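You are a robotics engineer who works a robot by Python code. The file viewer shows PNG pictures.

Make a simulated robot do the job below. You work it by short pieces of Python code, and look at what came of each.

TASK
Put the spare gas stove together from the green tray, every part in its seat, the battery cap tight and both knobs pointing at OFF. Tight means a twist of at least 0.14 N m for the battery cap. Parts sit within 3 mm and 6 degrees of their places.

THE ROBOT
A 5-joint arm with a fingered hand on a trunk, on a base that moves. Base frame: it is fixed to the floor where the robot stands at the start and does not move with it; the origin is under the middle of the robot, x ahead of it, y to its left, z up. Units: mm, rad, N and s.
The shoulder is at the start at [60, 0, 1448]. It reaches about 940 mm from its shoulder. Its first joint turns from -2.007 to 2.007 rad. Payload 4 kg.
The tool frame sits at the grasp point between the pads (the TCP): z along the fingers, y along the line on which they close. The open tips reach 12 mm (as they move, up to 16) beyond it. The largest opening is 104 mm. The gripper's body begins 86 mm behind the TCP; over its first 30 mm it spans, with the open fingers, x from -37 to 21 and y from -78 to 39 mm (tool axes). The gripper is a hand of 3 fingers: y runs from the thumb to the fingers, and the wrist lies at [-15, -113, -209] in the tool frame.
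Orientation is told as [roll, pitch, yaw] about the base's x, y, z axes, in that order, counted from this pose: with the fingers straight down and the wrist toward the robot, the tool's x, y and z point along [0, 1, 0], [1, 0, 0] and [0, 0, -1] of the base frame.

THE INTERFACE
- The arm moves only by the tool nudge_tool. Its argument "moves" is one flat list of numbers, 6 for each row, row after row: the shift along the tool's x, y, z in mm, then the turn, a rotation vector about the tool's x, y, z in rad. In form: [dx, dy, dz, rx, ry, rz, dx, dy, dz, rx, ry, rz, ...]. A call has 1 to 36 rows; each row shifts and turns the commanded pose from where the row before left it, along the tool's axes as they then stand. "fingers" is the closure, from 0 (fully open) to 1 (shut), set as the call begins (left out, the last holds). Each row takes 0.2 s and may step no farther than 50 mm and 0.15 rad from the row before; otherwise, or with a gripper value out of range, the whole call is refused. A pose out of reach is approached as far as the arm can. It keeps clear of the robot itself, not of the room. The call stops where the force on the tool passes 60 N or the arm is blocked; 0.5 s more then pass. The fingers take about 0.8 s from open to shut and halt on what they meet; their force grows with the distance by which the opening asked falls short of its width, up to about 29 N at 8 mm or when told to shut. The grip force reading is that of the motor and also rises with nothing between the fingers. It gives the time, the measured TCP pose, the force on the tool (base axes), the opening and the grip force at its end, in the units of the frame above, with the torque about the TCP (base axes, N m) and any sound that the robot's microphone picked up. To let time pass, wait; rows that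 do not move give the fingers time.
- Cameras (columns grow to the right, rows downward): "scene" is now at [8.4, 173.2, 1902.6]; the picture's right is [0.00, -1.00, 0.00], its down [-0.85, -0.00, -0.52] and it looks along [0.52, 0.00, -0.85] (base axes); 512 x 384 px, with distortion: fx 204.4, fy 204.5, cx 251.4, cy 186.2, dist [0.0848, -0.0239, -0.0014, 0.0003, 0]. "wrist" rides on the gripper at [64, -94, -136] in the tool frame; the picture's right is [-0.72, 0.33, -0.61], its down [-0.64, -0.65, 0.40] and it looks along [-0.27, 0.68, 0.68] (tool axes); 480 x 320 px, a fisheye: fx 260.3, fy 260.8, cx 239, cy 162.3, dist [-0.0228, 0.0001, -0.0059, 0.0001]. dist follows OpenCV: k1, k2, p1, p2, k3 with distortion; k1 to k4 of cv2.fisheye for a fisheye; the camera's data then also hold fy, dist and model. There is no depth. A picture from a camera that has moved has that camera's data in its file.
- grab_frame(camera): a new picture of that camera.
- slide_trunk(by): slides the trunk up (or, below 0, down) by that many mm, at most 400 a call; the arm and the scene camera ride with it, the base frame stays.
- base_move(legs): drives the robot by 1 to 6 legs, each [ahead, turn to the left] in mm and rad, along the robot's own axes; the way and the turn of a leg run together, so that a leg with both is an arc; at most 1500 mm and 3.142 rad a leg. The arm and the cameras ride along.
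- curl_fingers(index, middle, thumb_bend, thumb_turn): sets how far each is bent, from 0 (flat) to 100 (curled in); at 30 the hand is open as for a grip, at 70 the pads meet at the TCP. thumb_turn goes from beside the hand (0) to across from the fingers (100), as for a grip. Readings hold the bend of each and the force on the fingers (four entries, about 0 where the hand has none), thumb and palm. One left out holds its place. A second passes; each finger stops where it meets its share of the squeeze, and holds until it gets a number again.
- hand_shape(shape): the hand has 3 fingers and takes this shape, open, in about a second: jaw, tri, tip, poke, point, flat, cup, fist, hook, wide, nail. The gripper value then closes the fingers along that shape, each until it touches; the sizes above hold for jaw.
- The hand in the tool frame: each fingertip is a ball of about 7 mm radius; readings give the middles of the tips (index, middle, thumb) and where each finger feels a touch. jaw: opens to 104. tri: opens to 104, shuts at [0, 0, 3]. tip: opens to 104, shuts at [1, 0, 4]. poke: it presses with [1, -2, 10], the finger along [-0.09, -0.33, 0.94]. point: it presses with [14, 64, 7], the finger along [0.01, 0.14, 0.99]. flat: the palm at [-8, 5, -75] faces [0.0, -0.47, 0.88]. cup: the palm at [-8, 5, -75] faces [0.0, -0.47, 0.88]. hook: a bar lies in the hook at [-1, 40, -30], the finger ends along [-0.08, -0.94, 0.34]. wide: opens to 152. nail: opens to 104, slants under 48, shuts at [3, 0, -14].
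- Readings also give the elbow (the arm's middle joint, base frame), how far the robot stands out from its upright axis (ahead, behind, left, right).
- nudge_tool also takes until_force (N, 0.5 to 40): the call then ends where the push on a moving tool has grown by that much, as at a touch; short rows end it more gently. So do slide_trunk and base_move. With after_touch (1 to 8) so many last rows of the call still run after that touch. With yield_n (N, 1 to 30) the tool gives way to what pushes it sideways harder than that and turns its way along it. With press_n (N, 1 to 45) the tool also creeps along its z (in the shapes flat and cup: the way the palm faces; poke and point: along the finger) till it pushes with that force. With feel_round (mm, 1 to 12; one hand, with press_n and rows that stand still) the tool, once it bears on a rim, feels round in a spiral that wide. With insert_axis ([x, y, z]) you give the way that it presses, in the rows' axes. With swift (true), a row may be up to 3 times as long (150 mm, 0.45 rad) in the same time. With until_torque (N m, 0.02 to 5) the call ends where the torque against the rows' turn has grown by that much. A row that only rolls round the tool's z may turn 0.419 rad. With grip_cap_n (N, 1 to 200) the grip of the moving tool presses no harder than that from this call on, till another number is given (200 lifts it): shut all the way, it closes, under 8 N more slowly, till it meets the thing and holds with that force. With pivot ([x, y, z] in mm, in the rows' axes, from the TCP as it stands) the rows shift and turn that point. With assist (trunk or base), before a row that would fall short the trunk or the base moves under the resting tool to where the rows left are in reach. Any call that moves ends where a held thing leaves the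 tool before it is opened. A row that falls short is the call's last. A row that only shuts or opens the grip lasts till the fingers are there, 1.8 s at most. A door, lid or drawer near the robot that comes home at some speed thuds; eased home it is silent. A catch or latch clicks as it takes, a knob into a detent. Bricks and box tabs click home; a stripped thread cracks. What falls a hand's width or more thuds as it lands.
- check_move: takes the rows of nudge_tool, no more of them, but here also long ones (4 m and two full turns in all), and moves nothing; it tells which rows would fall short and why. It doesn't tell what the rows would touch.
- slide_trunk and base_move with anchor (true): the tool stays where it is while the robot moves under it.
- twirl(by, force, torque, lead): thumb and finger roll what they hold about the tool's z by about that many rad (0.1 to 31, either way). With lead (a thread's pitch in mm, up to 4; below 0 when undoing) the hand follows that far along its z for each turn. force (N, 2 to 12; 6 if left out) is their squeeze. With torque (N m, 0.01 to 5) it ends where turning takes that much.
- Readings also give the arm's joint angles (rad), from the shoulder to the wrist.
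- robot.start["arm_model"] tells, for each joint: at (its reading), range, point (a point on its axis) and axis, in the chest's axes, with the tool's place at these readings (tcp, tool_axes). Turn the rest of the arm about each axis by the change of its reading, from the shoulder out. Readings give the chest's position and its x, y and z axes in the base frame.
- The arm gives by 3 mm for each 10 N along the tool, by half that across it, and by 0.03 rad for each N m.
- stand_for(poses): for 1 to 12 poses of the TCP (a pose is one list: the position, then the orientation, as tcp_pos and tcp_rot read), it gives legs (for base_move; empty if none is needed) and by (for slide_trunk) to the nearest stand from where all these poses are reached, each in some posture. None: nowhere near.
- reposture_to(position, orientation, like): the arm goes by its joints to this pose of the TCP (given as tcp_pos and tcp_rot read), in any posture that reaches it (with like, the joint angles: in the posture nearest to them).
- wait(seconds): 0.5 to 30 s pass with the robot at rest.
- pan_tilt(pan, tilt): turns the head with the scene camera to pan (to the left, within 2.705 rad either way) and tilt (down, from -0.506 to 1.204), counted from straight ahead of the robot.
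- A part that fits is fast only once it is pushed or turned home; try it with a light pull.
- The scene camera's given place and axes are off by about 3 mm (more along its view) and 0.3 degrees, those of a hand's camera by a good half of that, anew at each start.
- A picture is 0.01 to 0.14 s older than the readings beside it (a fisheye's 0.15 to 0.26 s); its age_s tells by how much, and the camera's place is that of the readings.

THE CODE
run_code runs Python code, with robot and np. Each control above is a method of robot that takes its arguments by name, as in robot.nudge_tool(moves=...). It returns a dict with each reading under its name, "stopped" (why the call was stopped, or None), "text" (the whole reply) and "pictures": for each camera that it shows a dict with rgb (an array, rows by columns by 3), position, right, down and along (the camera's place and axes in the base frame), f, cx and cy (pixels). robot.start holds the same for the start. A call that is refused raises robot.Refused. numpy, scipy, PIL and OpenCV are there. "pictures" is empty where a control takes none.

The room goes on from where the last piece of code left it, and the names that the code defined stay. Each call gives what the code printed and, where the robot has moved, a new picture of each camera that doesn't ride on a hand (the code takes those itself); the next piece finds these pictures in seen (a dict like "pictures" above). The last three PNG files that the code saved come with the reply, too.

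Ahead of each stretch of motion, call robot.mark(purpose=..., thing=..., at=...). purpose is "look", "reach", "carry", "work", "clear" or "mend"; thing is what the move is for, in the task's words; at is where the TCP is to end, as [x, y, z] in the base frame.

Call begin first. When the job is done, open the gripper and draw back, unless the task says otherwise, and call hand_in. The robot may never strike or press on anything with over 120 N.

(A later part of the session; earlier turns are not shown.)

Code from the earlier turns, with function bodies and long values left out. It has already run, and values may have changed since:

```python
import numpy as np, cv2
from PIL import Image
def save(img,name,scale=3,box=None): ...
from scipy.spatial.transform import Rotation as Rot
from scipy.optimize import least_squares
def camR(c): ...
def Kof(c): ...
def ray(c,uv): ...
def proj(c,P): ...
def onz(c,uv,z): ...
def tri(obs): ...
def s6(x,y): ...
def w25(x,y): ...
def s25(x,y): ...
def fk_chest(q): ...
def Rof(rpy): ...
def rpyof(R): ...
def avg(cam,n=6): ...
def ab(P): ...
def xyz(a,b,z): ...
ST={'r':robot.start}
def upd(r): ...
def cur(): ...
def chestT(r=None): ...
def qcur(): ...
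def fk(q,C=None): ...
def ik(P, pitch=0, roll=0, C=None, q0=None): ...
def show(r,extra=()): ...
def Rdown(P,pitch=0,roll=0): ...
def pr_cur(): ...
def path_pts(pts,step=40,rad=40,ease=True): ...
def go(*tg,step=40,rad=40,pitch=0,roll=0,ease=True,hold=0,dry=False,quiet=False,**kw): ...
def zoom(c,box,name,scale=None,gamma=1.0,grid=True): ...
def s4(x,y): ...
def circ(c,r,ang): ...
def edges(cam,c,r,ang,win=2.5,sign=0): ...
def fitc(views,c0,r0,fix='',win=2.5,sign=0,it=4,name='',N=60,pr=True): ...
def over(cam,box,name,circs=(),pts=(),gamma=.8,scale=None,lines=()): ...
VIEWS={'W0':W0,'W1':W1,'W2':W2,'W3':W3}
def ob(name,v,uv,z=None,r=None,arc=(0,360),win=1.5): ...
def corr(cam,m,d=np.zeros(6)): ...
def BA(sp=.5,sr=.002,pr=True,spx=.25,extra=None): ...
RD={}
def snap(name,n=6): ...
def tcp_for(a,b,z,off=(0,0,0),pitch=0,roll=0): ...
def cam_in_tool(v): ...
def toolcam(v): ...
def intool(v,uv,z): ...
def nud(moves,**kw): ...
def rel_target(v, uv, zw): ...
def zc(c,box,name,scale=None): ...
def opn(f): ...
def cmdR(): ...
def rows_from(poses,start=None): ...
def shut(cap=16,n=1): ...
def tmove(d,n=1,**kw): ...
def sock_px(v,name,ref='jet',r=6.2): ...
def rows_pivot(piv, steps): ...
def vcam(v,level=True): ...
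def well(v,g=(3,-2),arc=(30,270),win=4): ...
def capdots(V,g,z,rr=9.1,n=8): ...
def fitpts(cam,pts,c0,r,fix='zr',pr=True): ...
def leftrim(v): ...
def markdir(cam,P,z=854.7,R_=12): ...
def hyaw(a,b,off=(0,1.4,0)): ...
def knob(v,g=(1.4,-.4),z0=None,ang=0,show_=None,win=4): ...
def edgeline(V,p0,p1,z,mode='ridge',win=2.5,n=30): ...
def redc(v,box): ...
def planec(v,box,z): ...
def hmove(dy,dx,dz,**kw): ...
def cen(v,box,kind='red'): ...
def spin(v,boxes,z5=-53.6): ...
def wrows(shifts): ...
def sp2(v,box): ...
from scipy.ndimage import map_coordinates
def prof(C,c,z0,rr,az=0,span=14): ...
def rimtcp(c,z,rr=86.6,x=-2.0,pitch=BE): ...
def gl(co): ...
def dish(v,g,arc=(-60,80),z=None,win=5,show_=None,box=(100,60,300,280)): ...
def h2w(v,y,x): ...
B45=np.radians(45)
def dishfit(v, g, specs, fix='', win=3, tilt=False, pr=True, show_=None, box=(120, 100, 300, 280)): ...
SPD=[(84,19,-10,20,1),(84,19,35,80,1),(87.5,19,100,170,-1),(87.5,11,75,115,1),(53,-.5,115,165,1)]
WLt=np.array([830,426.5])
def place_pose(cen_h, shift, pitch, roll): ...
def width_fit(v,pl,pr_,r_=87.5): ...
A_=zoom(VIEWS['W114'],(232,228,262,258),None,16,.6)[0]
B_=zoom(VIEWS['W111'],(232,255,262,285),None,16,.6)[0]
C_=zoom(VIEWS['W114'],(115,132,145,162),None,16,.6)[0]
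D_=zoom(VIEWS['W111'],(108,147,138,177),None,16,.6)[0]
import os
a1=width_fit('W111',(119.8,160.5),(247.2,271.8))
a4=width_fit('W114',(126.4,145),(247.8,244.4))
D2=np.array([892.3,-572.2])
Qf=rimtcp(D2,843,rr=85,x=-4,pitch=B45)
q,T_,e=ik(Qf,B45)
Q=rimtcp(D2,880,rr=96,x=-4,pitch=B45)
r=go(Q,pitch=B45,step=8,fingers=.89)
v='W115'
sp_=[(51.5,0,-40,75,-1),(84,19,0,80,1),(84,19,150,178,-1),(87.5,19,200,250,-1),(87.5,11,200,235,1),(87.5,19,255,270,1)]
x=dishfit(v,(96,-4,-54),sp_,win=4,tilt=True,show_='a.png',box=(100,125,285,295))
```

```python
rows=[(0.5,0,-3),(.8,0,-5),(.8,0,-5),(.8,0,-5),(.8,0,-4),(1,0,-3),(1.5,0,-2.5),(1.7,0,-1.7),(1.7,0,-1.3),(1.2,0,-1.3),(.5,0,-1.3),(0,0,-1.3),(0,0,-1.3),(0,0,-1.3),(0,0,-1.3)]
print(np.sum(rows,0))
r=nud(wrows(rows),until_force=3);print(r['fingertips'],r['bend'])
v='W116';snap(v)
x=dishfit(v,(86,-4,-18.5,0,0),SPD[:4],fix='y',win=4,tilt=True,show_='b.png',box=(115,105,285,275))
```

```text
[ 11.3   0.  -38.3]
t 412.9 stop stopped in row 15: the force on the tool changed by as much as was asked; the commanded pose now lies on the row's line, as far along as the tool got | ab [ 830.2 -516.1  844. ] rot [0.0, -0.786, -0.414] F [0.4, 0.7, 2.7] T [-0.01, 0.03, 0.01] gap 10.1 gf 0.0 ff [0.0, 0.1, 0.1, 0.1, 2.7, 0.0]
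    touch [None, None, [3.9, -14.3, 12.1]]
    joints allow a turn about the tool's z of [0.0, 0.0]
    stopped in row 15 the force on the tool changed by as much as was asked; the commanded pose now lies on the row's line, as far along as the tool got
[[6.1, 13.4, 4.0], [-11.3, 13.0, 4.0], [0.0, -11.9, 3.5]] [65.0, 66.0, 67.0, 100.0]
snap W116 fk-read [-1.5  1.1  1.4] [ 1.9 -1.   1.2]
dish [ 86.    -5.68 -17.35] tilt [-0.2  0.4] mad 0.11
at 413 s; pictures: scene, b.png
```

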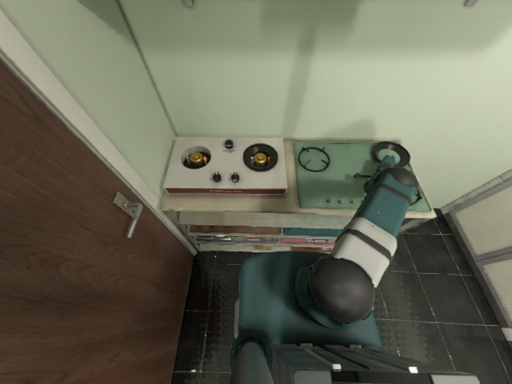

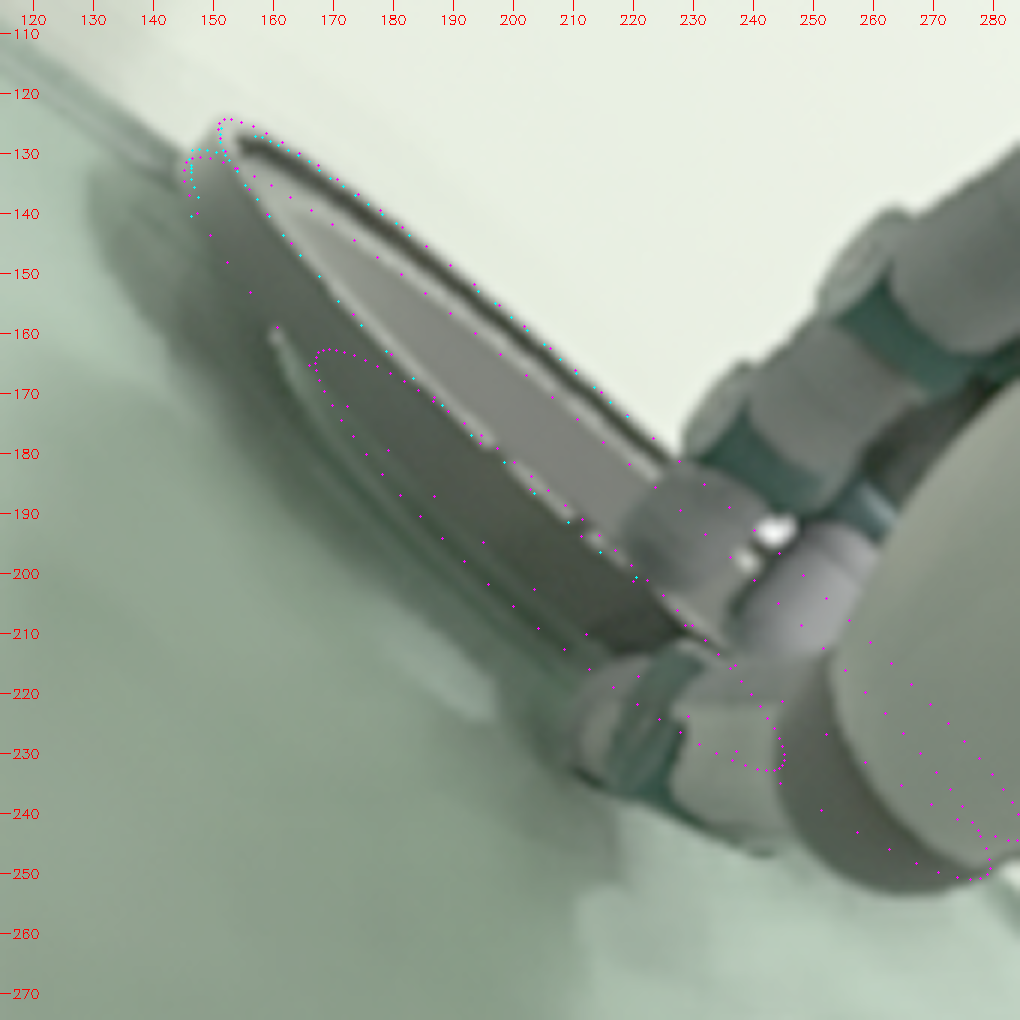

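```python
r=shut(21,4);print(r['bend'])
v='W117';snap(v);x=dishfit(v,(88,-5,-17.5,0,0),SPD[:4],fix='y',win=5,tilt=True)
if r['finger forces'][4]>14:
    robot.mark(purpose='carry',thing='second drip dish',at=[float(x) for x in rimtcp(WLt,910,pitch=B45)])
    r=nud(wrows([(-.3,0,1.5),(-.5,0,2),(-.7,0,2.5),(-.7,0,2),(-.5,0,1.5),(-.3,0,1)]));print(r['fingertips'],r['bend'])
    v='W118';snap(v)
    x=dishfit(v,x,SPD[:4],fix='y',win=6,tilt=True,show_='b.png',box=(115,105,285,275))
```

```text
t 414.4 stop None | ab [ 830.6 -514.   842.9] rot [0.001, -0.783, -0.412] F [-0.4, -0.4, 1.6] T [0.0, 0.03, -0.04] gap 2.1 gf 16.1 ff [8.6, 4.3, 0.0, 0.0, 12.6, 0.0]
    mean force [-0.28, 0.22, 1.49]
    touch [[6.0, 3.8, 2.3], [-12.9, 4.3, 5.3], [0.2, -3.0, 4.9]]
    joints allow a turn about the tool's z of [0.0, 0.0]
   tips [[5.3, 7.1, 3.9], [-11.0, 8.3, 3.6], [0.0, -6.5, 2.0]]
[69.0, 70.0, 69.0, 100.0]
snap W117 fk-read [-1.2 -0.9  2.4] [ 0.  -3.3 -1.4]
dish [ 88.    -4.05 -16.29] tilt [0.5 0.5] mad 0.1
at 414 s; pictures: scene
```

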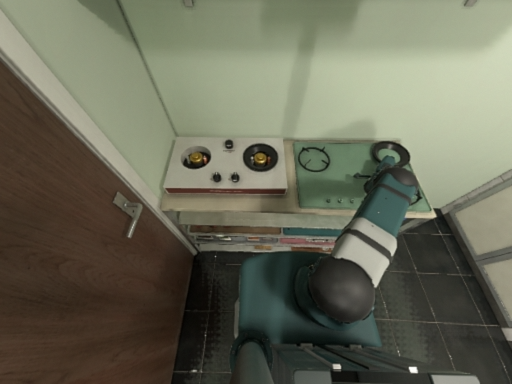

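```python
robot.mark(purpose='carry',thing='second drip dish',at=[float(x) for x in rimtcp(WLt,910,pitch=B45)])
r=nud(wrows([(-.2,0,.8),(-.3,0,1.2),(-.4,0,1.5),(-.5,0,1.5),(-.5,0,1.5),(-.4,0,1.5),(-.3,0,1)]),fingers=1,grip_cap_n=24);print(r['fingertips'],r['bend'])
v='W118';snap(v)
x=dishfit(v,x,SPD[:4],fix='y',win=6,tilt=True,show_='b.png',box=(115,105,285,275))
```

```text
t 416.2 stop None | ab [ 829.2 -513.8  853. ] rot [0.002, -0.782, -0.413] F [-0.7, 0.0, -1.6] T [0.03, 0.1, 0.03] gap 1.9 gf 24.0 ff [15.9, 7.6, 0.0, 0.0, 22.6, 0.0]
    touch [[1.5, 2.3, 0.8], [-8.8, 3.6, 3.9], [-2.3, -2.6, 3.7]]
    joints allow a turn about the tool's z of [0.0, 0.0]
[[3.7, 5.4, 3.1], [-10.5, 8.5, 2.9], [-1.9, -7.2, 2.4]] [70.0, 69.0, 69.0, 100.0]
snap W118 fk-read [-2.3  0.4 -0.3] [ 0.7 -0.1 -1.1]
dish [ 88.    10.01 -15.98] tilt [0.1 4.3] mad 0.11
at 416 s; pictures: scene, b.png
```

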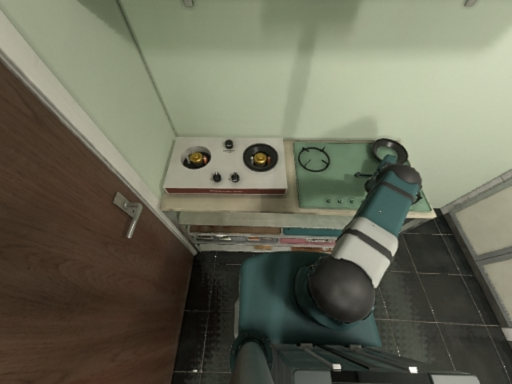

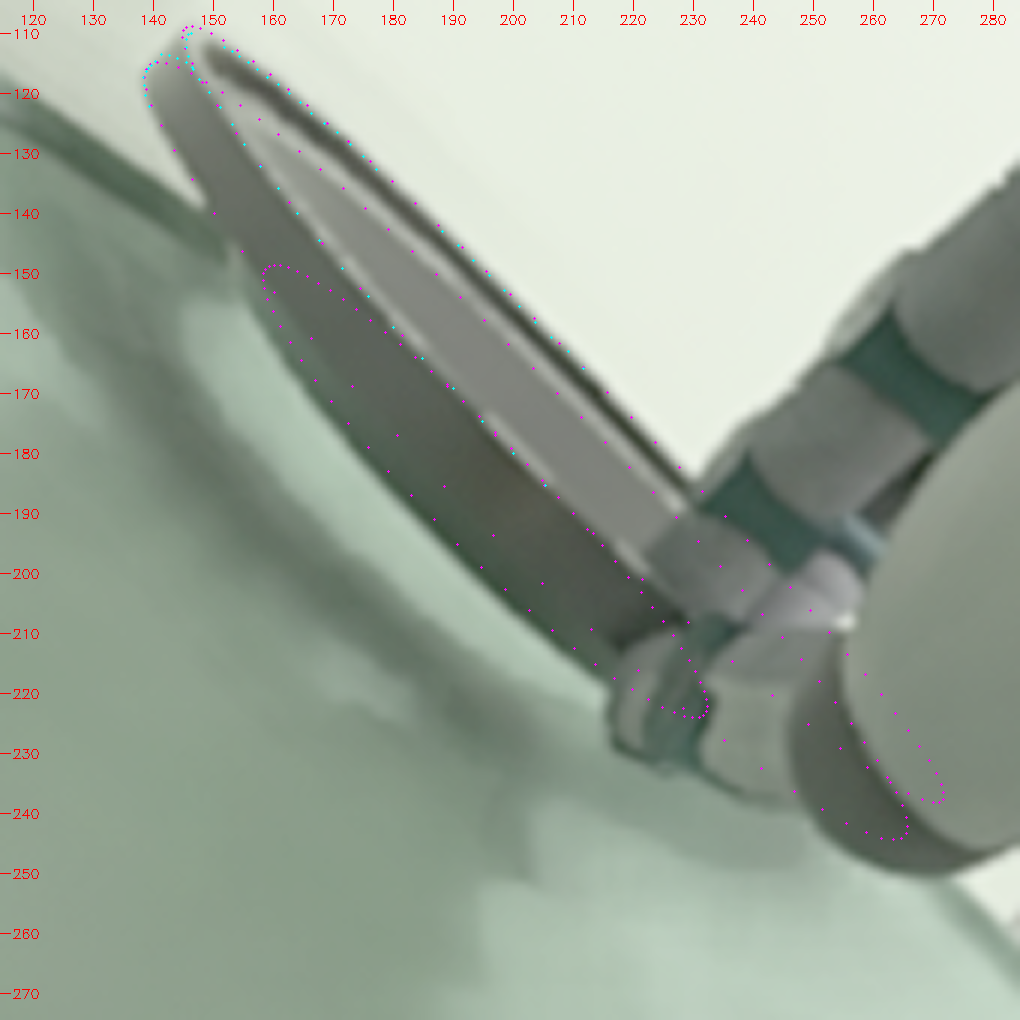

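```python
r=upd(robot.wait(seconds=1.5));show(r);print(r['fingertips'],r['bend'])
v='W119';snap(v)
x=dishfit(v,x,SPD[:4],fix='y',win=6,tilt=True,show_='b.png',box=(115,95,285,265))
```

```text
t 417.7 stop None | ab [ 829.3 -513.8  853.2] rot [0.003, -0.782, -0.413] F [0.0, 0.2, -0.3] T [0.0, 0.0, 0.05] gap 0.3 gf 24.1 ff [0.1, 0.0, 0.0, 0.1, 0.0, 0.0]
    mean force [0.05, -0.17, -0.91]
[[5.9, 3.8, 2.8], [-11.9, 3.4, 2.1], [0.9, -2.0, 0.0]] [71.0, 71.0, 72.0, 100.0]
snap W119 fk-read [-2.4  0.4 -0.5] [ 0.   0.2 -1.8]
dish [ 88.    19.37 -18.35] tilt [0.9 9.6] mad 0.46
at 418 s; pictures: scene, b.png
```

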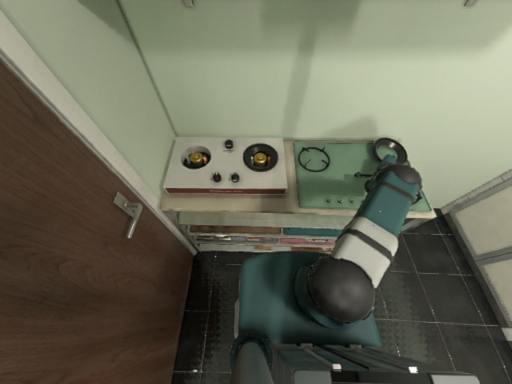

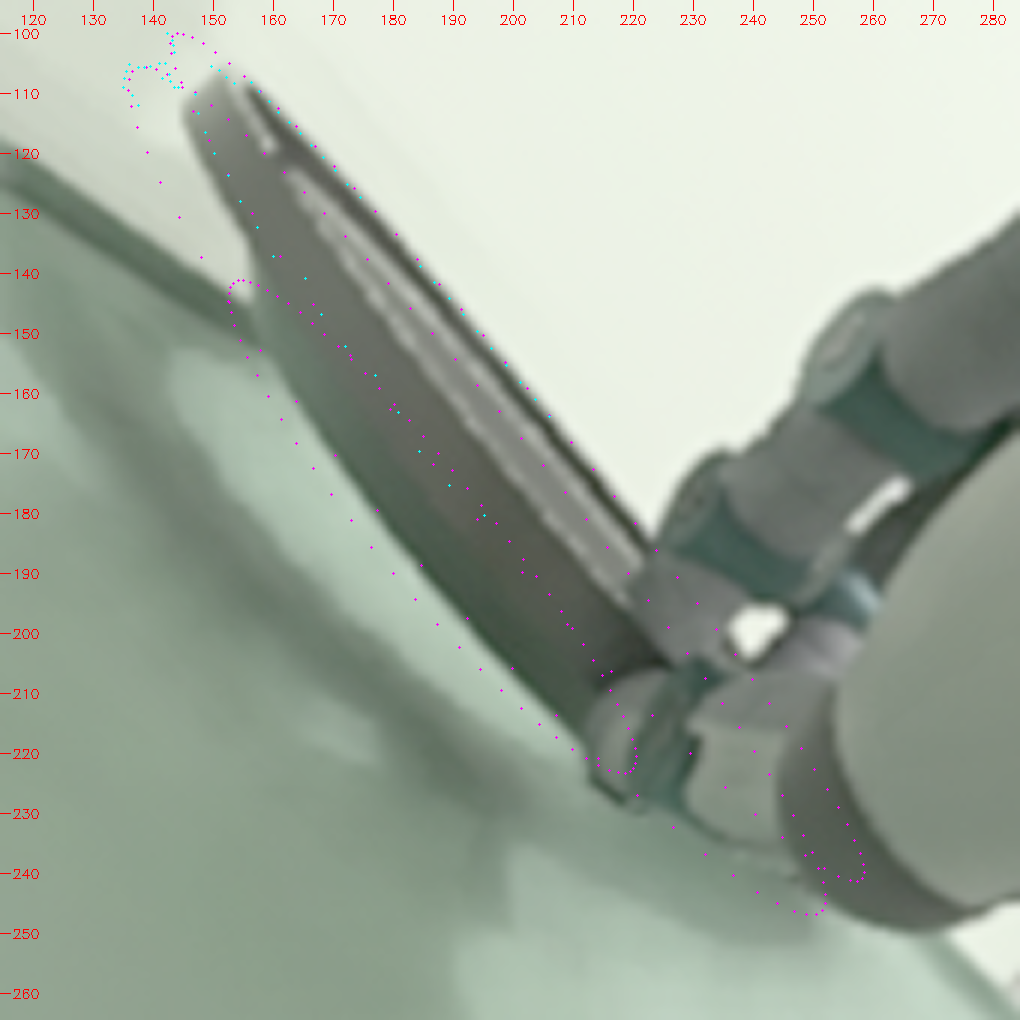

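```python
v='W120';snap(v);save(VIEWS[v]['rgb'],'a.png',2)
S11=avg('scene',8);zoom(S11,(355,125,430,195),'b.png',gamma=.6)
```

```text
snap W120 fk-read [-2.4  0.4 -0.5] [ 0.   0.2 -1.8]
at 418 s; pictures: a.png, b.png
```

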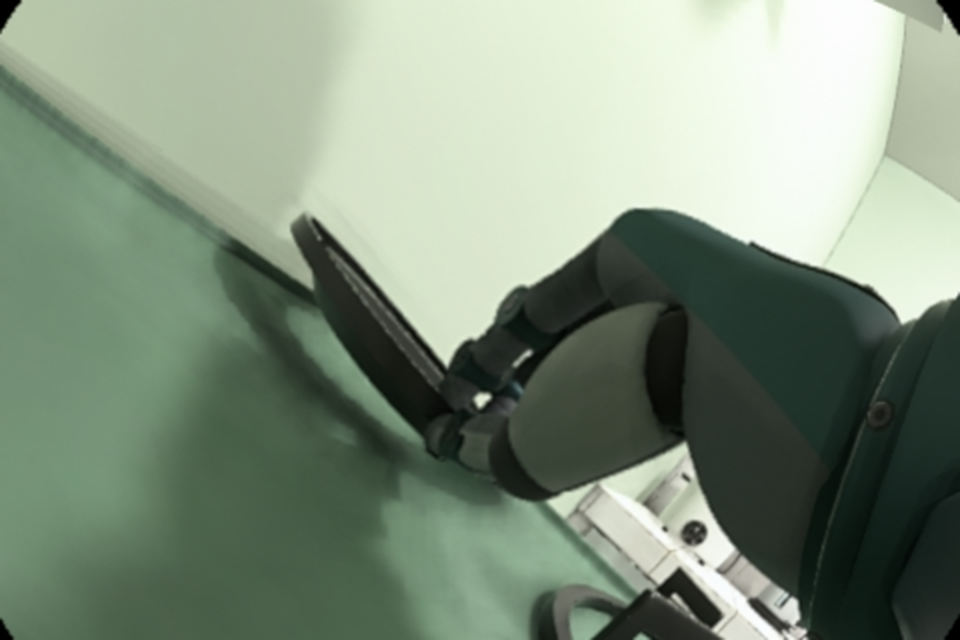

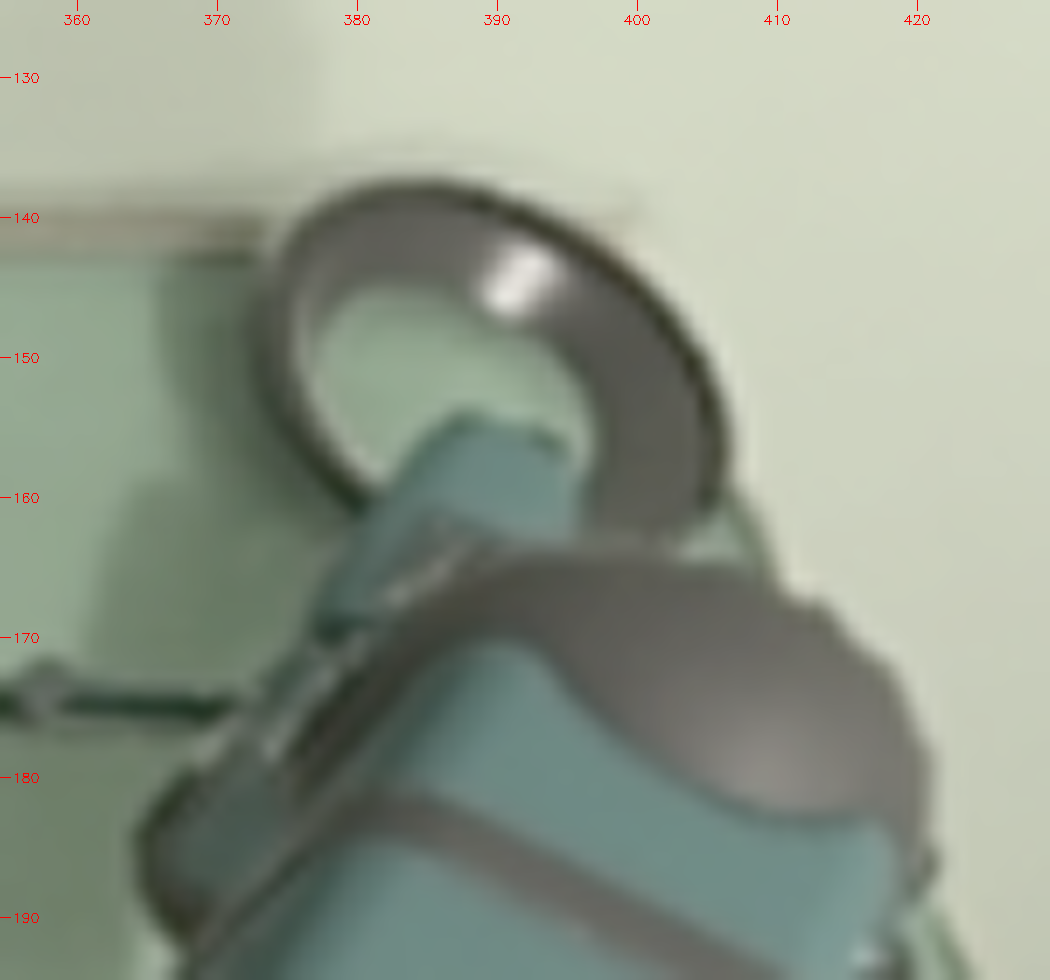

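```python
v='W120'
x=dishfit(v,(110,12,-19,0,.2),SPD[:4],win=6,tilt=True,show_='b.png',box=(125,90,285,250));print(h2w(v,x[0],x[1]),x[2]+RD[v]['tcp_pos'][2])
def dishS(S_,g,specs,win=1.5,fix=''):
    x=np.array(g,float);gi=S_['rgb'].astype(float).mean(2);free=[i for i,k in enumerate('abzpq') if k not in fix]
    def P3(x,r,dz,an):
        L=np.c_[r*np.cos(an),r*np.sin(an),np.full(len(an),dz)]@Rot.from_rotvec([x[4],-x[3],0]).as_matrix().T+x[:3]
        return np.array([xyz(*l) for l in L])
    for k in range(8):
        E=[];ww=max(.9,win*.8**k);s=np.arange(-ww,ww+.01,.05)
        for r_,dz,a0,a1,sg in specs:
            an=np.radians(np.linspace(a0,a1,int(abs(a1-a0)/4)));p=proj(S_,P3(x,r_,dz,an));t=proj(S_,P3(x,r_,dz,an+.01))-p;t/=np.linalg.norm(t,axis=1)[:,None]
            n=np.c_[t[:,1],-t[:,0]];n*=np.sign(((proj(S_,P3(x,r_+1,dz,an))-p)*n).sum(1))[:,None]
            q=p[:,None]+n[:,None]*s[None,:,None];d=np.gradient(map_coordinates(gi,[q[...,1],q[...,0]],order=3),axis=1)*sg
            E.append((r_,dz,an,q[np.arange(len(an)),d.argmax(1)],n))
        def res(y):
            z=x.copy();z[free]=y;return np.concatenate([((proj(S_,P3(z,r_,dz,an))-p)*n).sum(1) for r_,dz,an,p,n in E])
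        so=least_squares(res,x[free],loss='cauchy',f_scale=.3,x_scale=np.array([1,1,1,.01,.01])[free]);x[free]=so.x
    print(x[:3].round(1),np.degrees(x[3:]).round(1),np.median(abs(so.fun)).round(2));return x
xs=dishS(S11,(910,-560,834,.13,.15),[(87.5,19,-100,70,1),(51.5,0,-90,110,-1)],win=2.5,fix='z')
print(ST['r']['text'])
```

```text
dish [ 82.53   9.23 -16.84] tilt [-1.   9.3] mad 0.12
[ 898.434 -559.879] 836.357919925889
[ 897.4 -555.6  834. ] [8.2 5.8] 0.15
time: 417.7
tcp_pos: [940.6, -259.0, 853.2]
tcp_rot: [0.003, -0.782, -0.413]
contact_force: [0.0, 0.2, -0.3]
mean force: [0.05, -0.17, -0.91]
wrist_torque: [0.0, 0.0, 0.05]
finger_gap: 0.3
grasp_force: 24.1
shape: jaw
bend: [71.0, 71.0, 72.0, 100.0]
finger forces: [0.1, 0.0, 0.0, 0.1, 0.0, 0.0]
fingertips: [[5.9, 3.8, 2.8], [-11.9, 3.4, 2.1], [0.9, -2.0, 0.0]]
joint angles: [0.7, 1.536, 0.0, 1.077, 0.0, -0.899, 0.002]
elbow: [532.2, -94.2, 1208.6]
trunk travel left (down, up): [-747.0, 243.0]
robot x, y, heading: [160.9, 21.9, 0.29]
stands out: [686.0, 286.0, 326.0, 519.0]
chest position: [160.5, 23.0, 1234.1]
chest axes: [[0.959, 0.2836, -0.0001], [-0.2836, 0.959, 0.0001], [0.0001, -0.0001, 1.0]]
head pan, tilt: [0.003, 1.021]
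at 418 s; pictures: b.png
```

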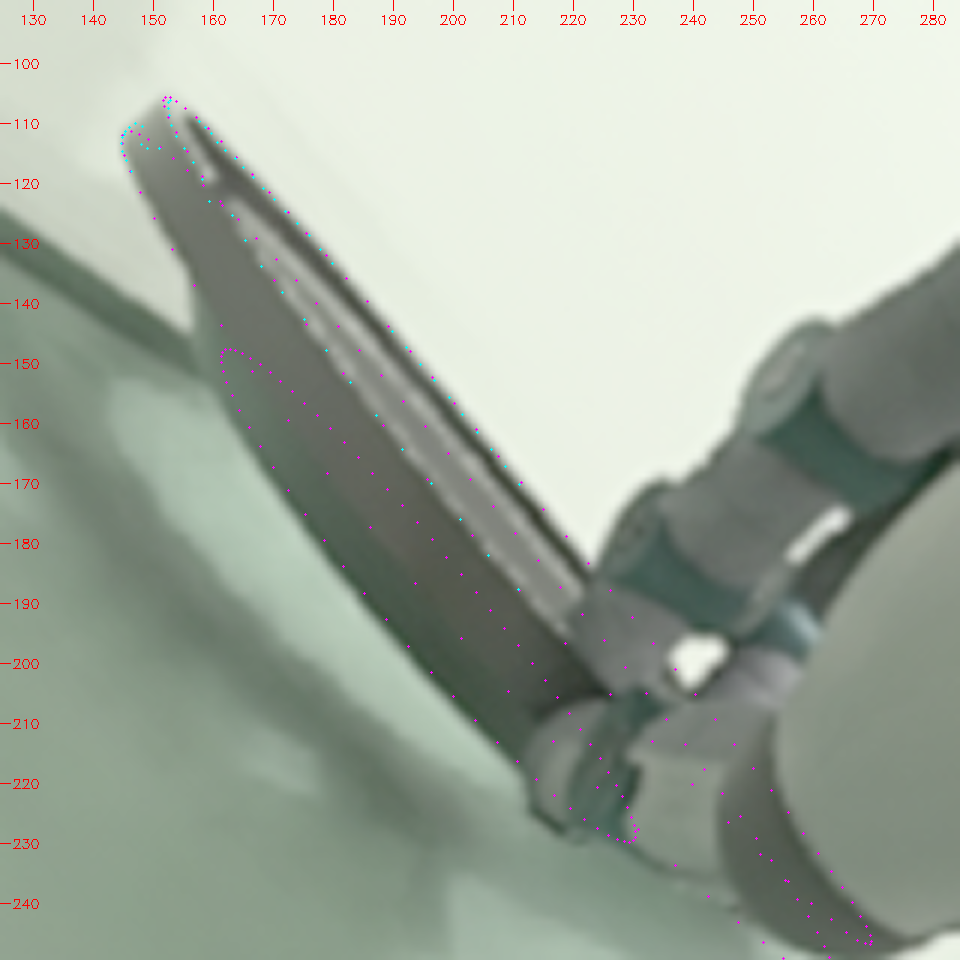

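```python
robot.mark(purpose='mend',thing='second drip dish',at=[float(x) for x in hmove(-6,0,26)])
r=nud(wrows([(-3,0,0),(-4,0,3),(-1,0,8),(1,0,8),(1,0,6),(0,0,2)]));print(r['fingertips'])
v='W121';snap(v);save(VIEWS[v]['rgb'],'a.png',2)
```

```text
t 418.4 stop stopped in row 2: the held thing left the tool; the commanded pose is now the measured one | ab [ 829.4 -513.5  853.5] rot [0.003, -0.782, -0.413] F [0.0, 0.0, -0.6] T [0.01, 0.04, 0.02] gap 0.0 gf 23.8 ff [0.1, 0.1, 0.0, 0.0, 0.0, 0.0]
    joints allow a turn about the tool's z of [0.0, 0.0]
    stopped in row 2 the held thing left the tool; the commanded pose is now the measured one
[[5.9, 3.8, 2.8], [-11.2, 2.1, 2.0], [0.5, 2.2, 0.3]]
snap W121 fk-read [-2.1 -0.1  0.4] [-1.2 -2.4 -1.8]
at 418 s; pictures: scene, a.png
```

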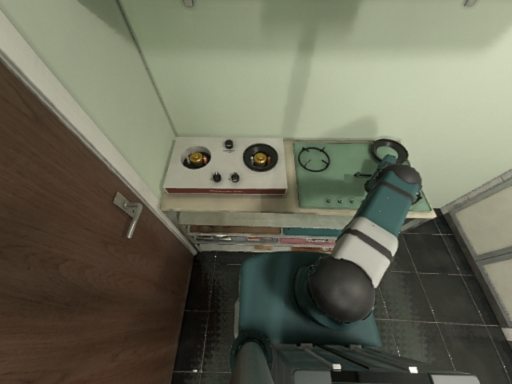

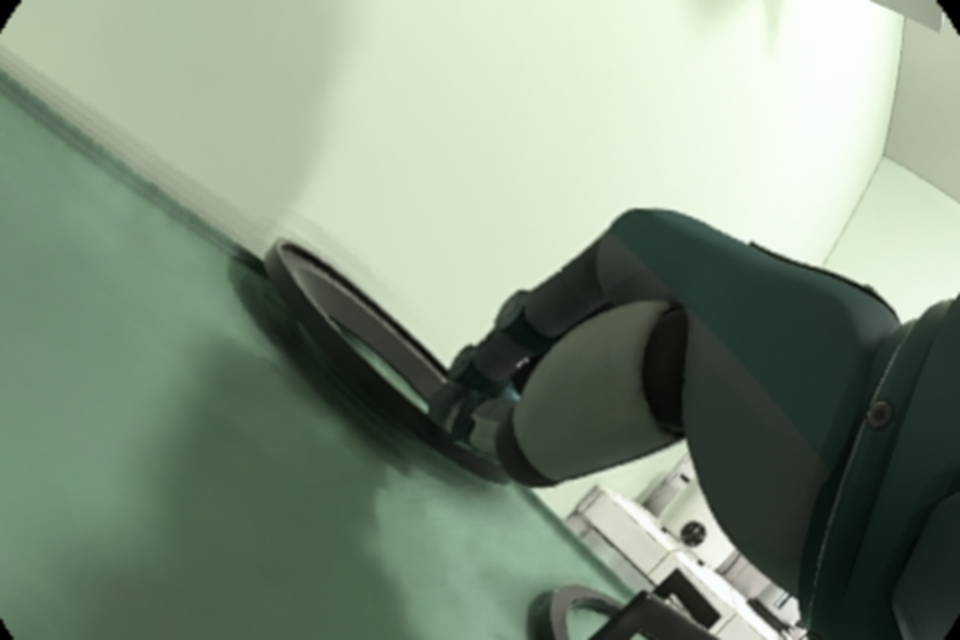

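```python
r=nud(wrows([(0,0,4),(0,0,7),(1,0,8),(1,0,6),(0,0,3)]),fingers=.89);print(r['fingertips'],r['bend'])
v='W122';snap(v);V=vcam(v);zt=RD[v]['tcp_pos'][2];save(VIEWS[v]['rgb'],'b.png',2)
x=dishfit(v,(108,12,-55),sp_,win=8,tilt=False)
x=dishfit(v,x,sp_,win=4,tilt=True,show_='a.png',box=(90,115,285,295));print(h2w(v,x[0],x[1]),823.5-zt)
```

```text
t 419.8 stop None | ab [ 829.6 -514.7  880.5] rot [0.001, -0.785, -0.414] F [0.1, 0.2, 0.0] T [0.03, 0.03, -0.01] gap 10.6 gf 0.0 ff [0.0, 0.0, 0.0, 0.0, 0.0, 0.0]
    joints allow a turn about the tool's z of [0.0, 0.0]
[[6.1, 13.0, 4.0], [-10.5, 11.6, 4.0], [-0.9, -14.5, 2.9]] [65.0, 66.0, 66.0, 100.0]
snap W122 fk-read [-0.7  0.1  1. ] [ 0.8 -1.4  0.6]
dish [102.14  10.47 -52.88] tilt [0. 0.] mad 0.4
dish [ 94.6   12.16 -50.75] tilt [-0.6 -0.8] mad 0.21
[ 909.791 -566.294] -57.0
at 420 s; pictures: scene, b.png, a.png
```

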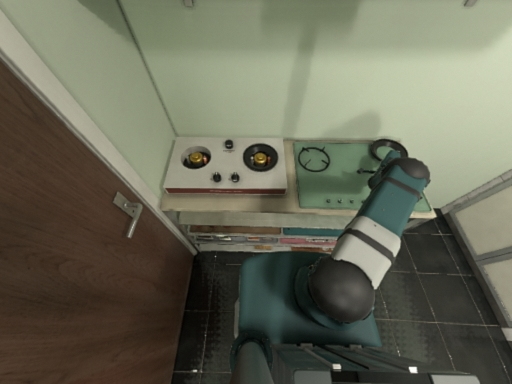

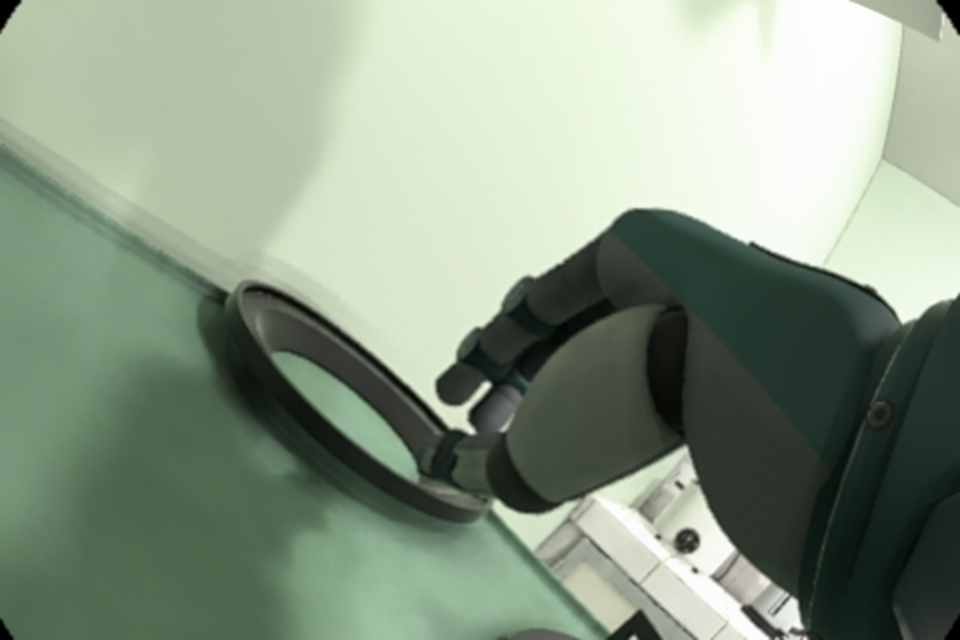

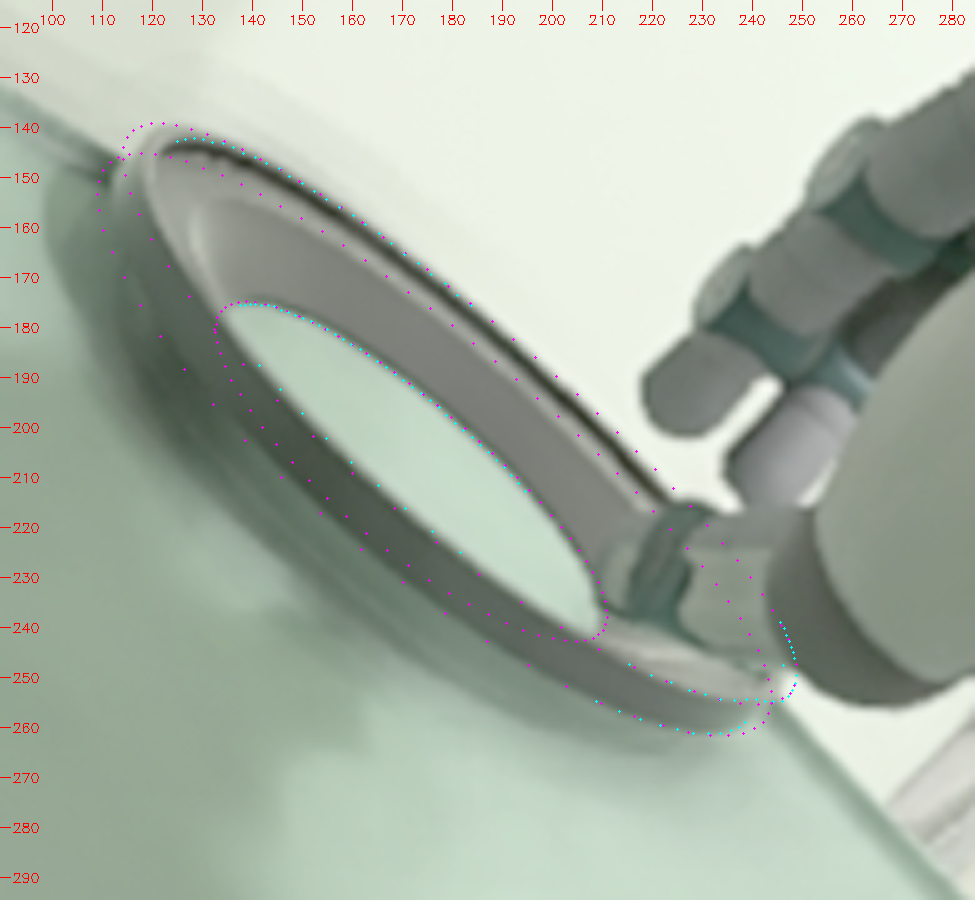

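```python
A_=zoom(VIEWS[v],(228,238,258,268),None,16,.6)[0];C_=zoom(VIEWS[v],(102,133,132,163),None,16,.6)[0]
Image.fromarray(np.hstack([C_,A_])).save('b.png')
sp2_=[(51.5,0,-55,75,-1),(84,19,0,95,1),(84,19,150,178,-1),(87.5,19,200,235,-1),(87.5,11,200,240,1)]
x=dishfit(v,(103,11,-53.5),sp2_,win=3,tilt=True,show_='a.png',box=(90,115,285,295));print(h2w(v,x[0],x[1]))
a_,b_=dish(v,x[:2],arc=(-55,75),z=x[2]);print(h2w(v,b_[0],b_[1]))
aw=width_fit(v,(113.8,147.3),(242.8,256));print(aw,h2w(v,*aw))
```

```text
dish [102.69  10.5  -53.36] tilt [-0.2  0.2] mad 0.2
[ 914.909 -572.776]
hole [101.24  11.02 -53.36  51.5 ] n 100 mad 0.01
hole z free [103.28  10.82 -53.88  51.5 ] n 100 mad 0.12
[ 915.574 -572.911]
[100.128  10.918] [ 913.223 -570.805]
at 420 s; pictures: b.png, a.png
```

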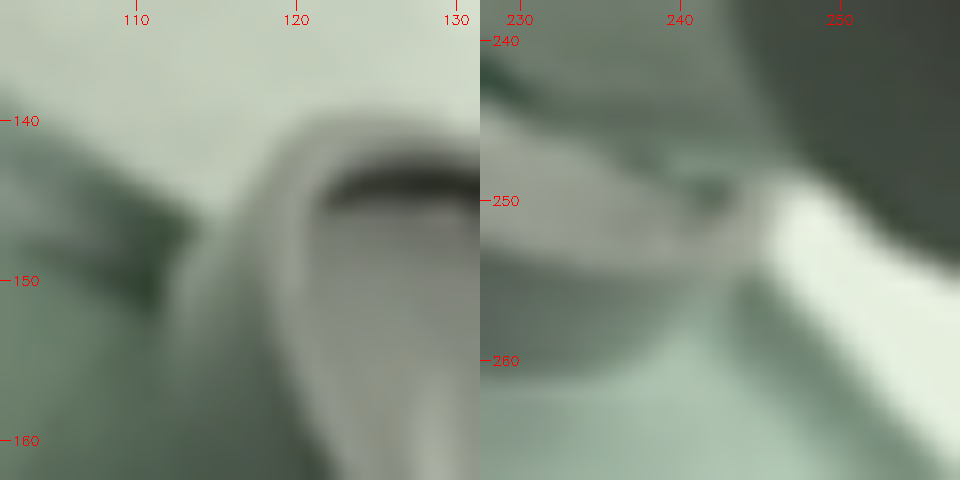

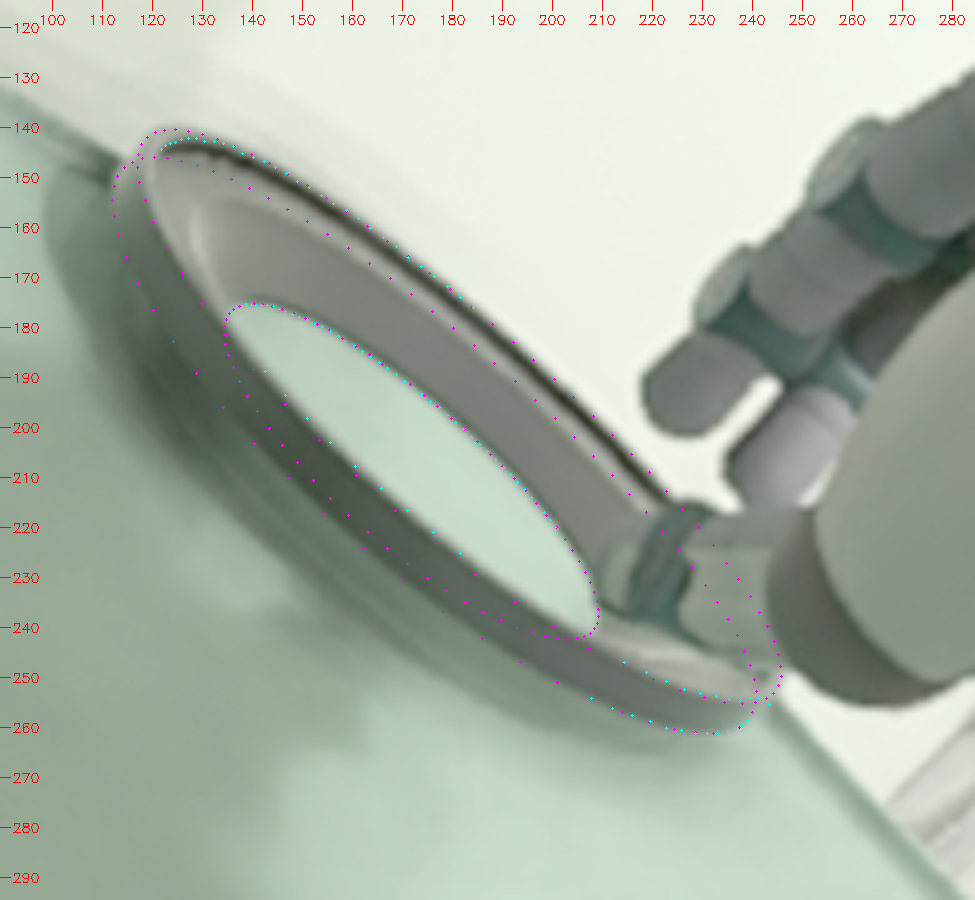

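```python
D2=np.array([914.5,-572.3])
Qf=rimtcp(D2,843,rr=86,x=-3,pitch=B45);print(ab(Qf),ik(Qf,B45)[::2])
robot.mark(purpose='mend',thing='second drip dish',at=[float(x) for x in Qf])
Q1=rimtcp(D2,862,rr=95,x=-3,pitch=B45);Q2=rimtcp(D2,851,rr=92,x=-3,pitch=B45);Q3=rimtcp(D2,845.5,rr=86.5,x=-3,pitch=B45);Q4=rimtcp(D2,839.5,rr=86,x=-3,pitch=B45)
poses=[]
p=cur()[0]
for A,B,n in ((p,Q1,5),(Q1,Q2,3),(Q2,Q3,4),(Q3,Q4,5)):
    for u in np.linspace(0,1,n+1)[1:]: P=A+(B-A)*u;poses.append((P,Rdown(P,B45)))
r=nud(rows_from(poses),until_force=3,grip_cap_n=200);print(r['fingertips'],r['bend'])
v='W123';snap(v)
x=dishfit(v,(87,-3,-18,0,0),SPD[:4],fix='y',win=5,tilt=True,show_='b.png',box=(115,105,285,275))
```

```text
[ 849.668 -515.704  843.   ] (array([ 0.685,  1.62 ,  0.911, -0.821,  0.   ]), np.float64(3.4224270219716276e-13))
t 423.8 stop stopped in row 17: the force on the tool changed by as much as was asked; the commanded pose now lies on the row's line, as far along as the tool got | ab [ 849.2 -514.3  844.7] rot [0.003, -0.787, -0.4] F [0.6, -0.3, 2.0] T [0.0, 0.02, -0.04] gap 11.7 gf 0.0 ff [0.0, 0.0, 0.1, 0.1, 2.5, 0.0]
    touch [None, None, [2.6, -15.1, 12.7]]
    joints allow a turn about the tool's z of [0.0, 0.0]
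    stopped in row 17 the force on the tool changed by as much as was asked; the commanded pose now lies on the row's line, as far along as the tool got
[[6.1, 13.0, 4.0], [-10.5, 11.6, 4.0], [0.1, -12.9, 3.0]] [65.0, 66.0, 66.0, 100.0]
snap W123 fk-read [-0.8  0.1 -0.4] [1.5 1.4 1.1]
dish [ 87.    -3.88 -17.29] tilt [-0.1  0.5] mad 0.1
at 424 s; pictures: scene, b.png
```

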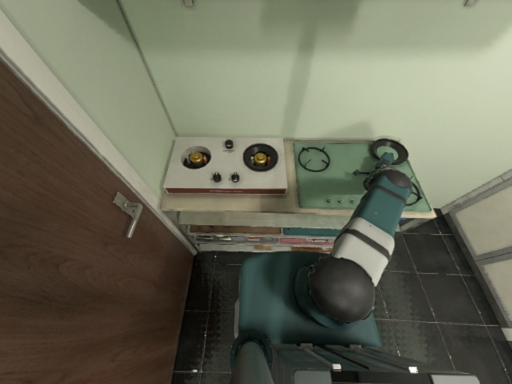

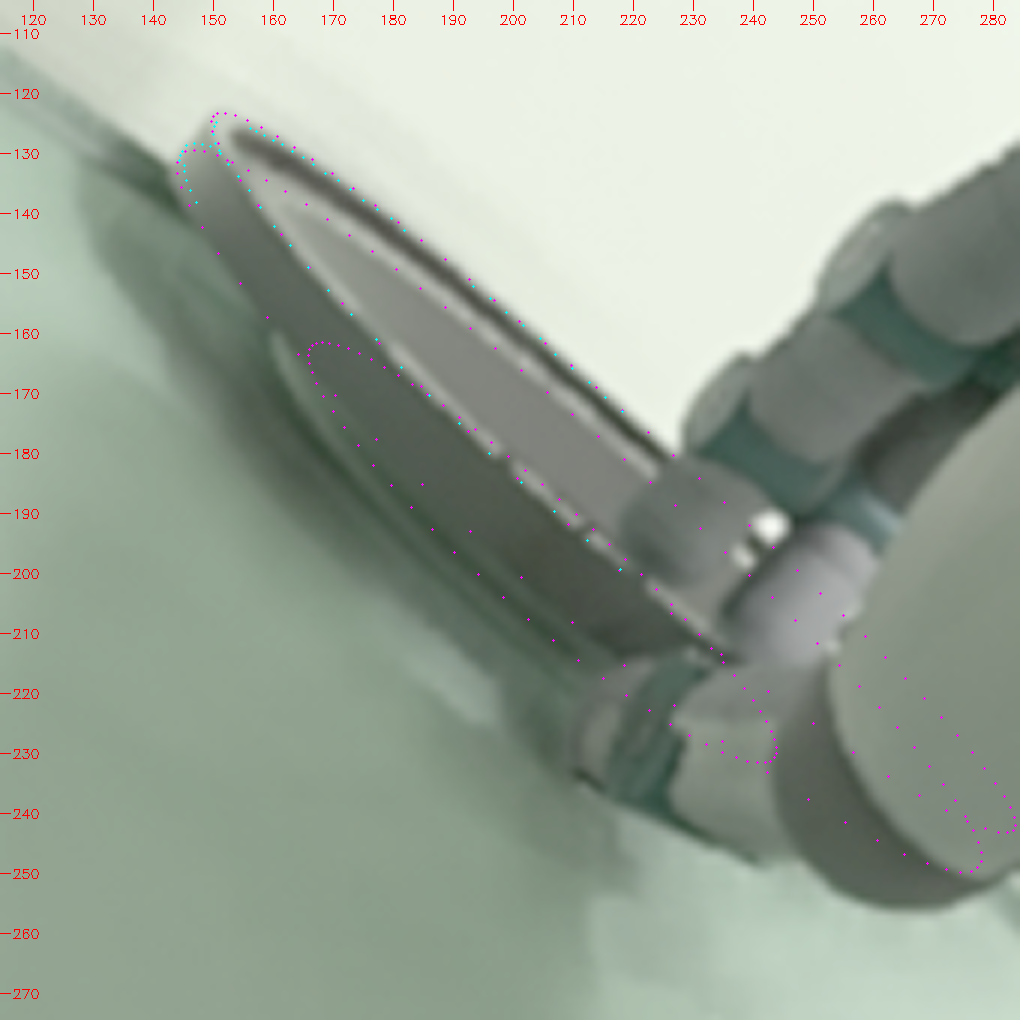

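```python
def curl(**k):
    r=upd(robot.curl_fingers(**k));show(r);print('   tips',r['fingertips'],r['bend']);return r
r=curl(index=73,middle=72,thumb_bend=73)
v='W124';snap(v)
x=dishfit(v,(88,-3,-17,0,0),SPD[:4],fix='y',win=5,tilt=True,show_='b.png',box=(115,105,285,275))
```

```text
t 425.0 stop None | ab [ 849.7 -515.   843.8] rot [0.004, -0.783, -0.402] F [-1.0, -0.2, 0.2] T [0.01, -0.03, 0.0] gap 0.0 gf 11.7 ff [10.9, 0.1, 0.1, 0.1, 12.8, 0.0]
    mean force [-0.25, 0.35, 1.36]
    touch [[5.1, -3.9, 5.0], None, [-0.4, -4.8, 3.2]]
   tips [[7.9, -3.1, -1.8], [-11.2, -4.2, -3.9], [0.2, -8.0, 3.1]] [74.0, 75.0, 70.0, 100.0]
snap W124 fk-read [-1.5  0.6 -0.1] [ 0.2 -0.   2.2]
dish [ 88.     6.22 -15.85] tilt [-0.9 -0.8] mad 0.7
at 425 s; pictures: scene, b.png
```

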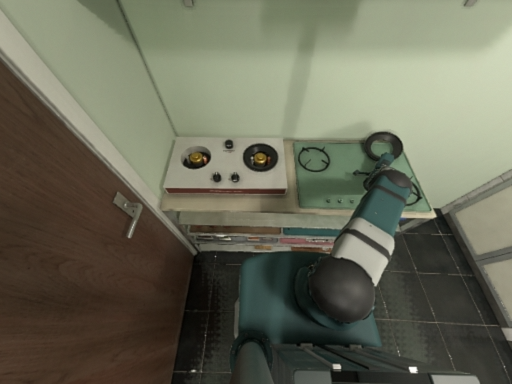

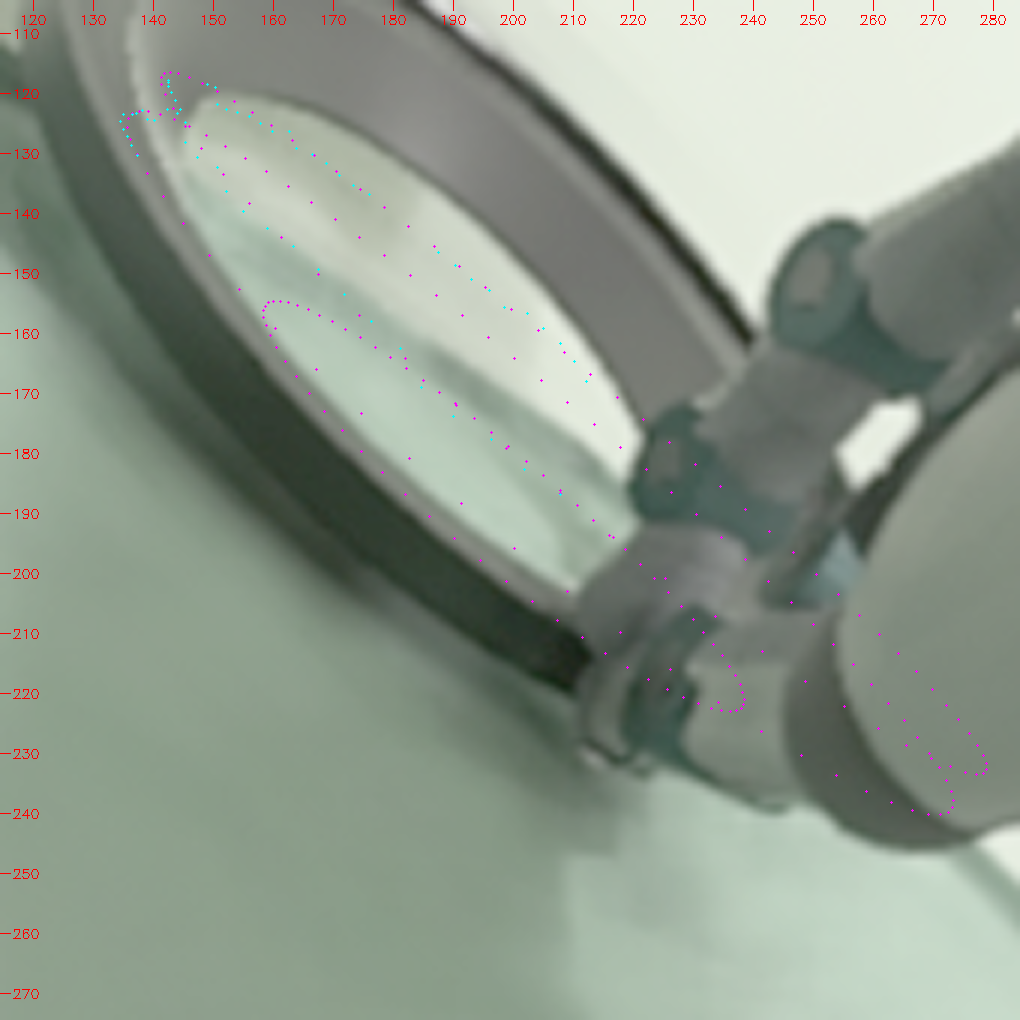

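```python
save(VIEWS[v]['rgb'],'a.png',2);print(ST['r']['text'])
x=dishfit(v,(80,22,3,.3,0.03),[(51.5,0,-50,100,-1),(84,19,-30,30,1),(87.5,11,110,170,1),(87.5,19,110,170,-1)],win=9,tilt=True)
x=dishfit(v,x,[(51.5,0,-50,100,-1),(84,19,-30,30,1),(87.5,11,110,170,1),(87.5,19,110,170,-1)],win=4,tilt=True,show_='b.png',box=(100,60,285,250))
```

```text
time: 425.0
tcp_pos: [960.5, -254.4, 843.8]
tcp_rot: [0.004, -0.783, -0.402]
contact_force: [-1.0, -0.2, 0.2]
mean force: [-0.25, 0.35, 1.36]
wrist_torque: [0.01, -0.03, 0.0]
finger_gap: 0.0
grasp_force: 11.7
shape: fingers
bend: [74.0, 75.0, 70.0, 100.0]
finger forces: [10.9, 0.1, 0.1, 0.1, 12.8, 0.0]
fingertips: [[7.9, -3.1, -1.8], [-11.2, -4.2, -3.9], [0.2, -8.0, 3.1]]
touch: [[5.1, -3.9, 5.0], -, [-0.4, -4.8, 3.2]]
joint angles: [0.684, 1.611, 0.0, 0.929, 0.0, -0.827, 0.003]
elbow: [531.3, -90.7, 1181.0]
trunk travel left (down, up): [-747.0, 243.0]
robot x, y, heading: [160.9, 21.9, 0.29]
stands out: [704.0, 286.0, 326.0, 520.0]
chest position: [160.3, 23.1, 1234.1]
chest axes: [[0.959, 0.2835, 0.0], [-0.2835, 0.959, 0.0], [0.0, 0.0, 1.0]]
head pan, tilt: [0.003, 1.021]
dish [78.64 33.42 -0.35] tilt [15.3  2.5] mad 0.22
dish [81.03 33.26 -0.63] tilt [15.5  2.5] mad 0.25
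at 425 s; pictures: a.png, b.png
```

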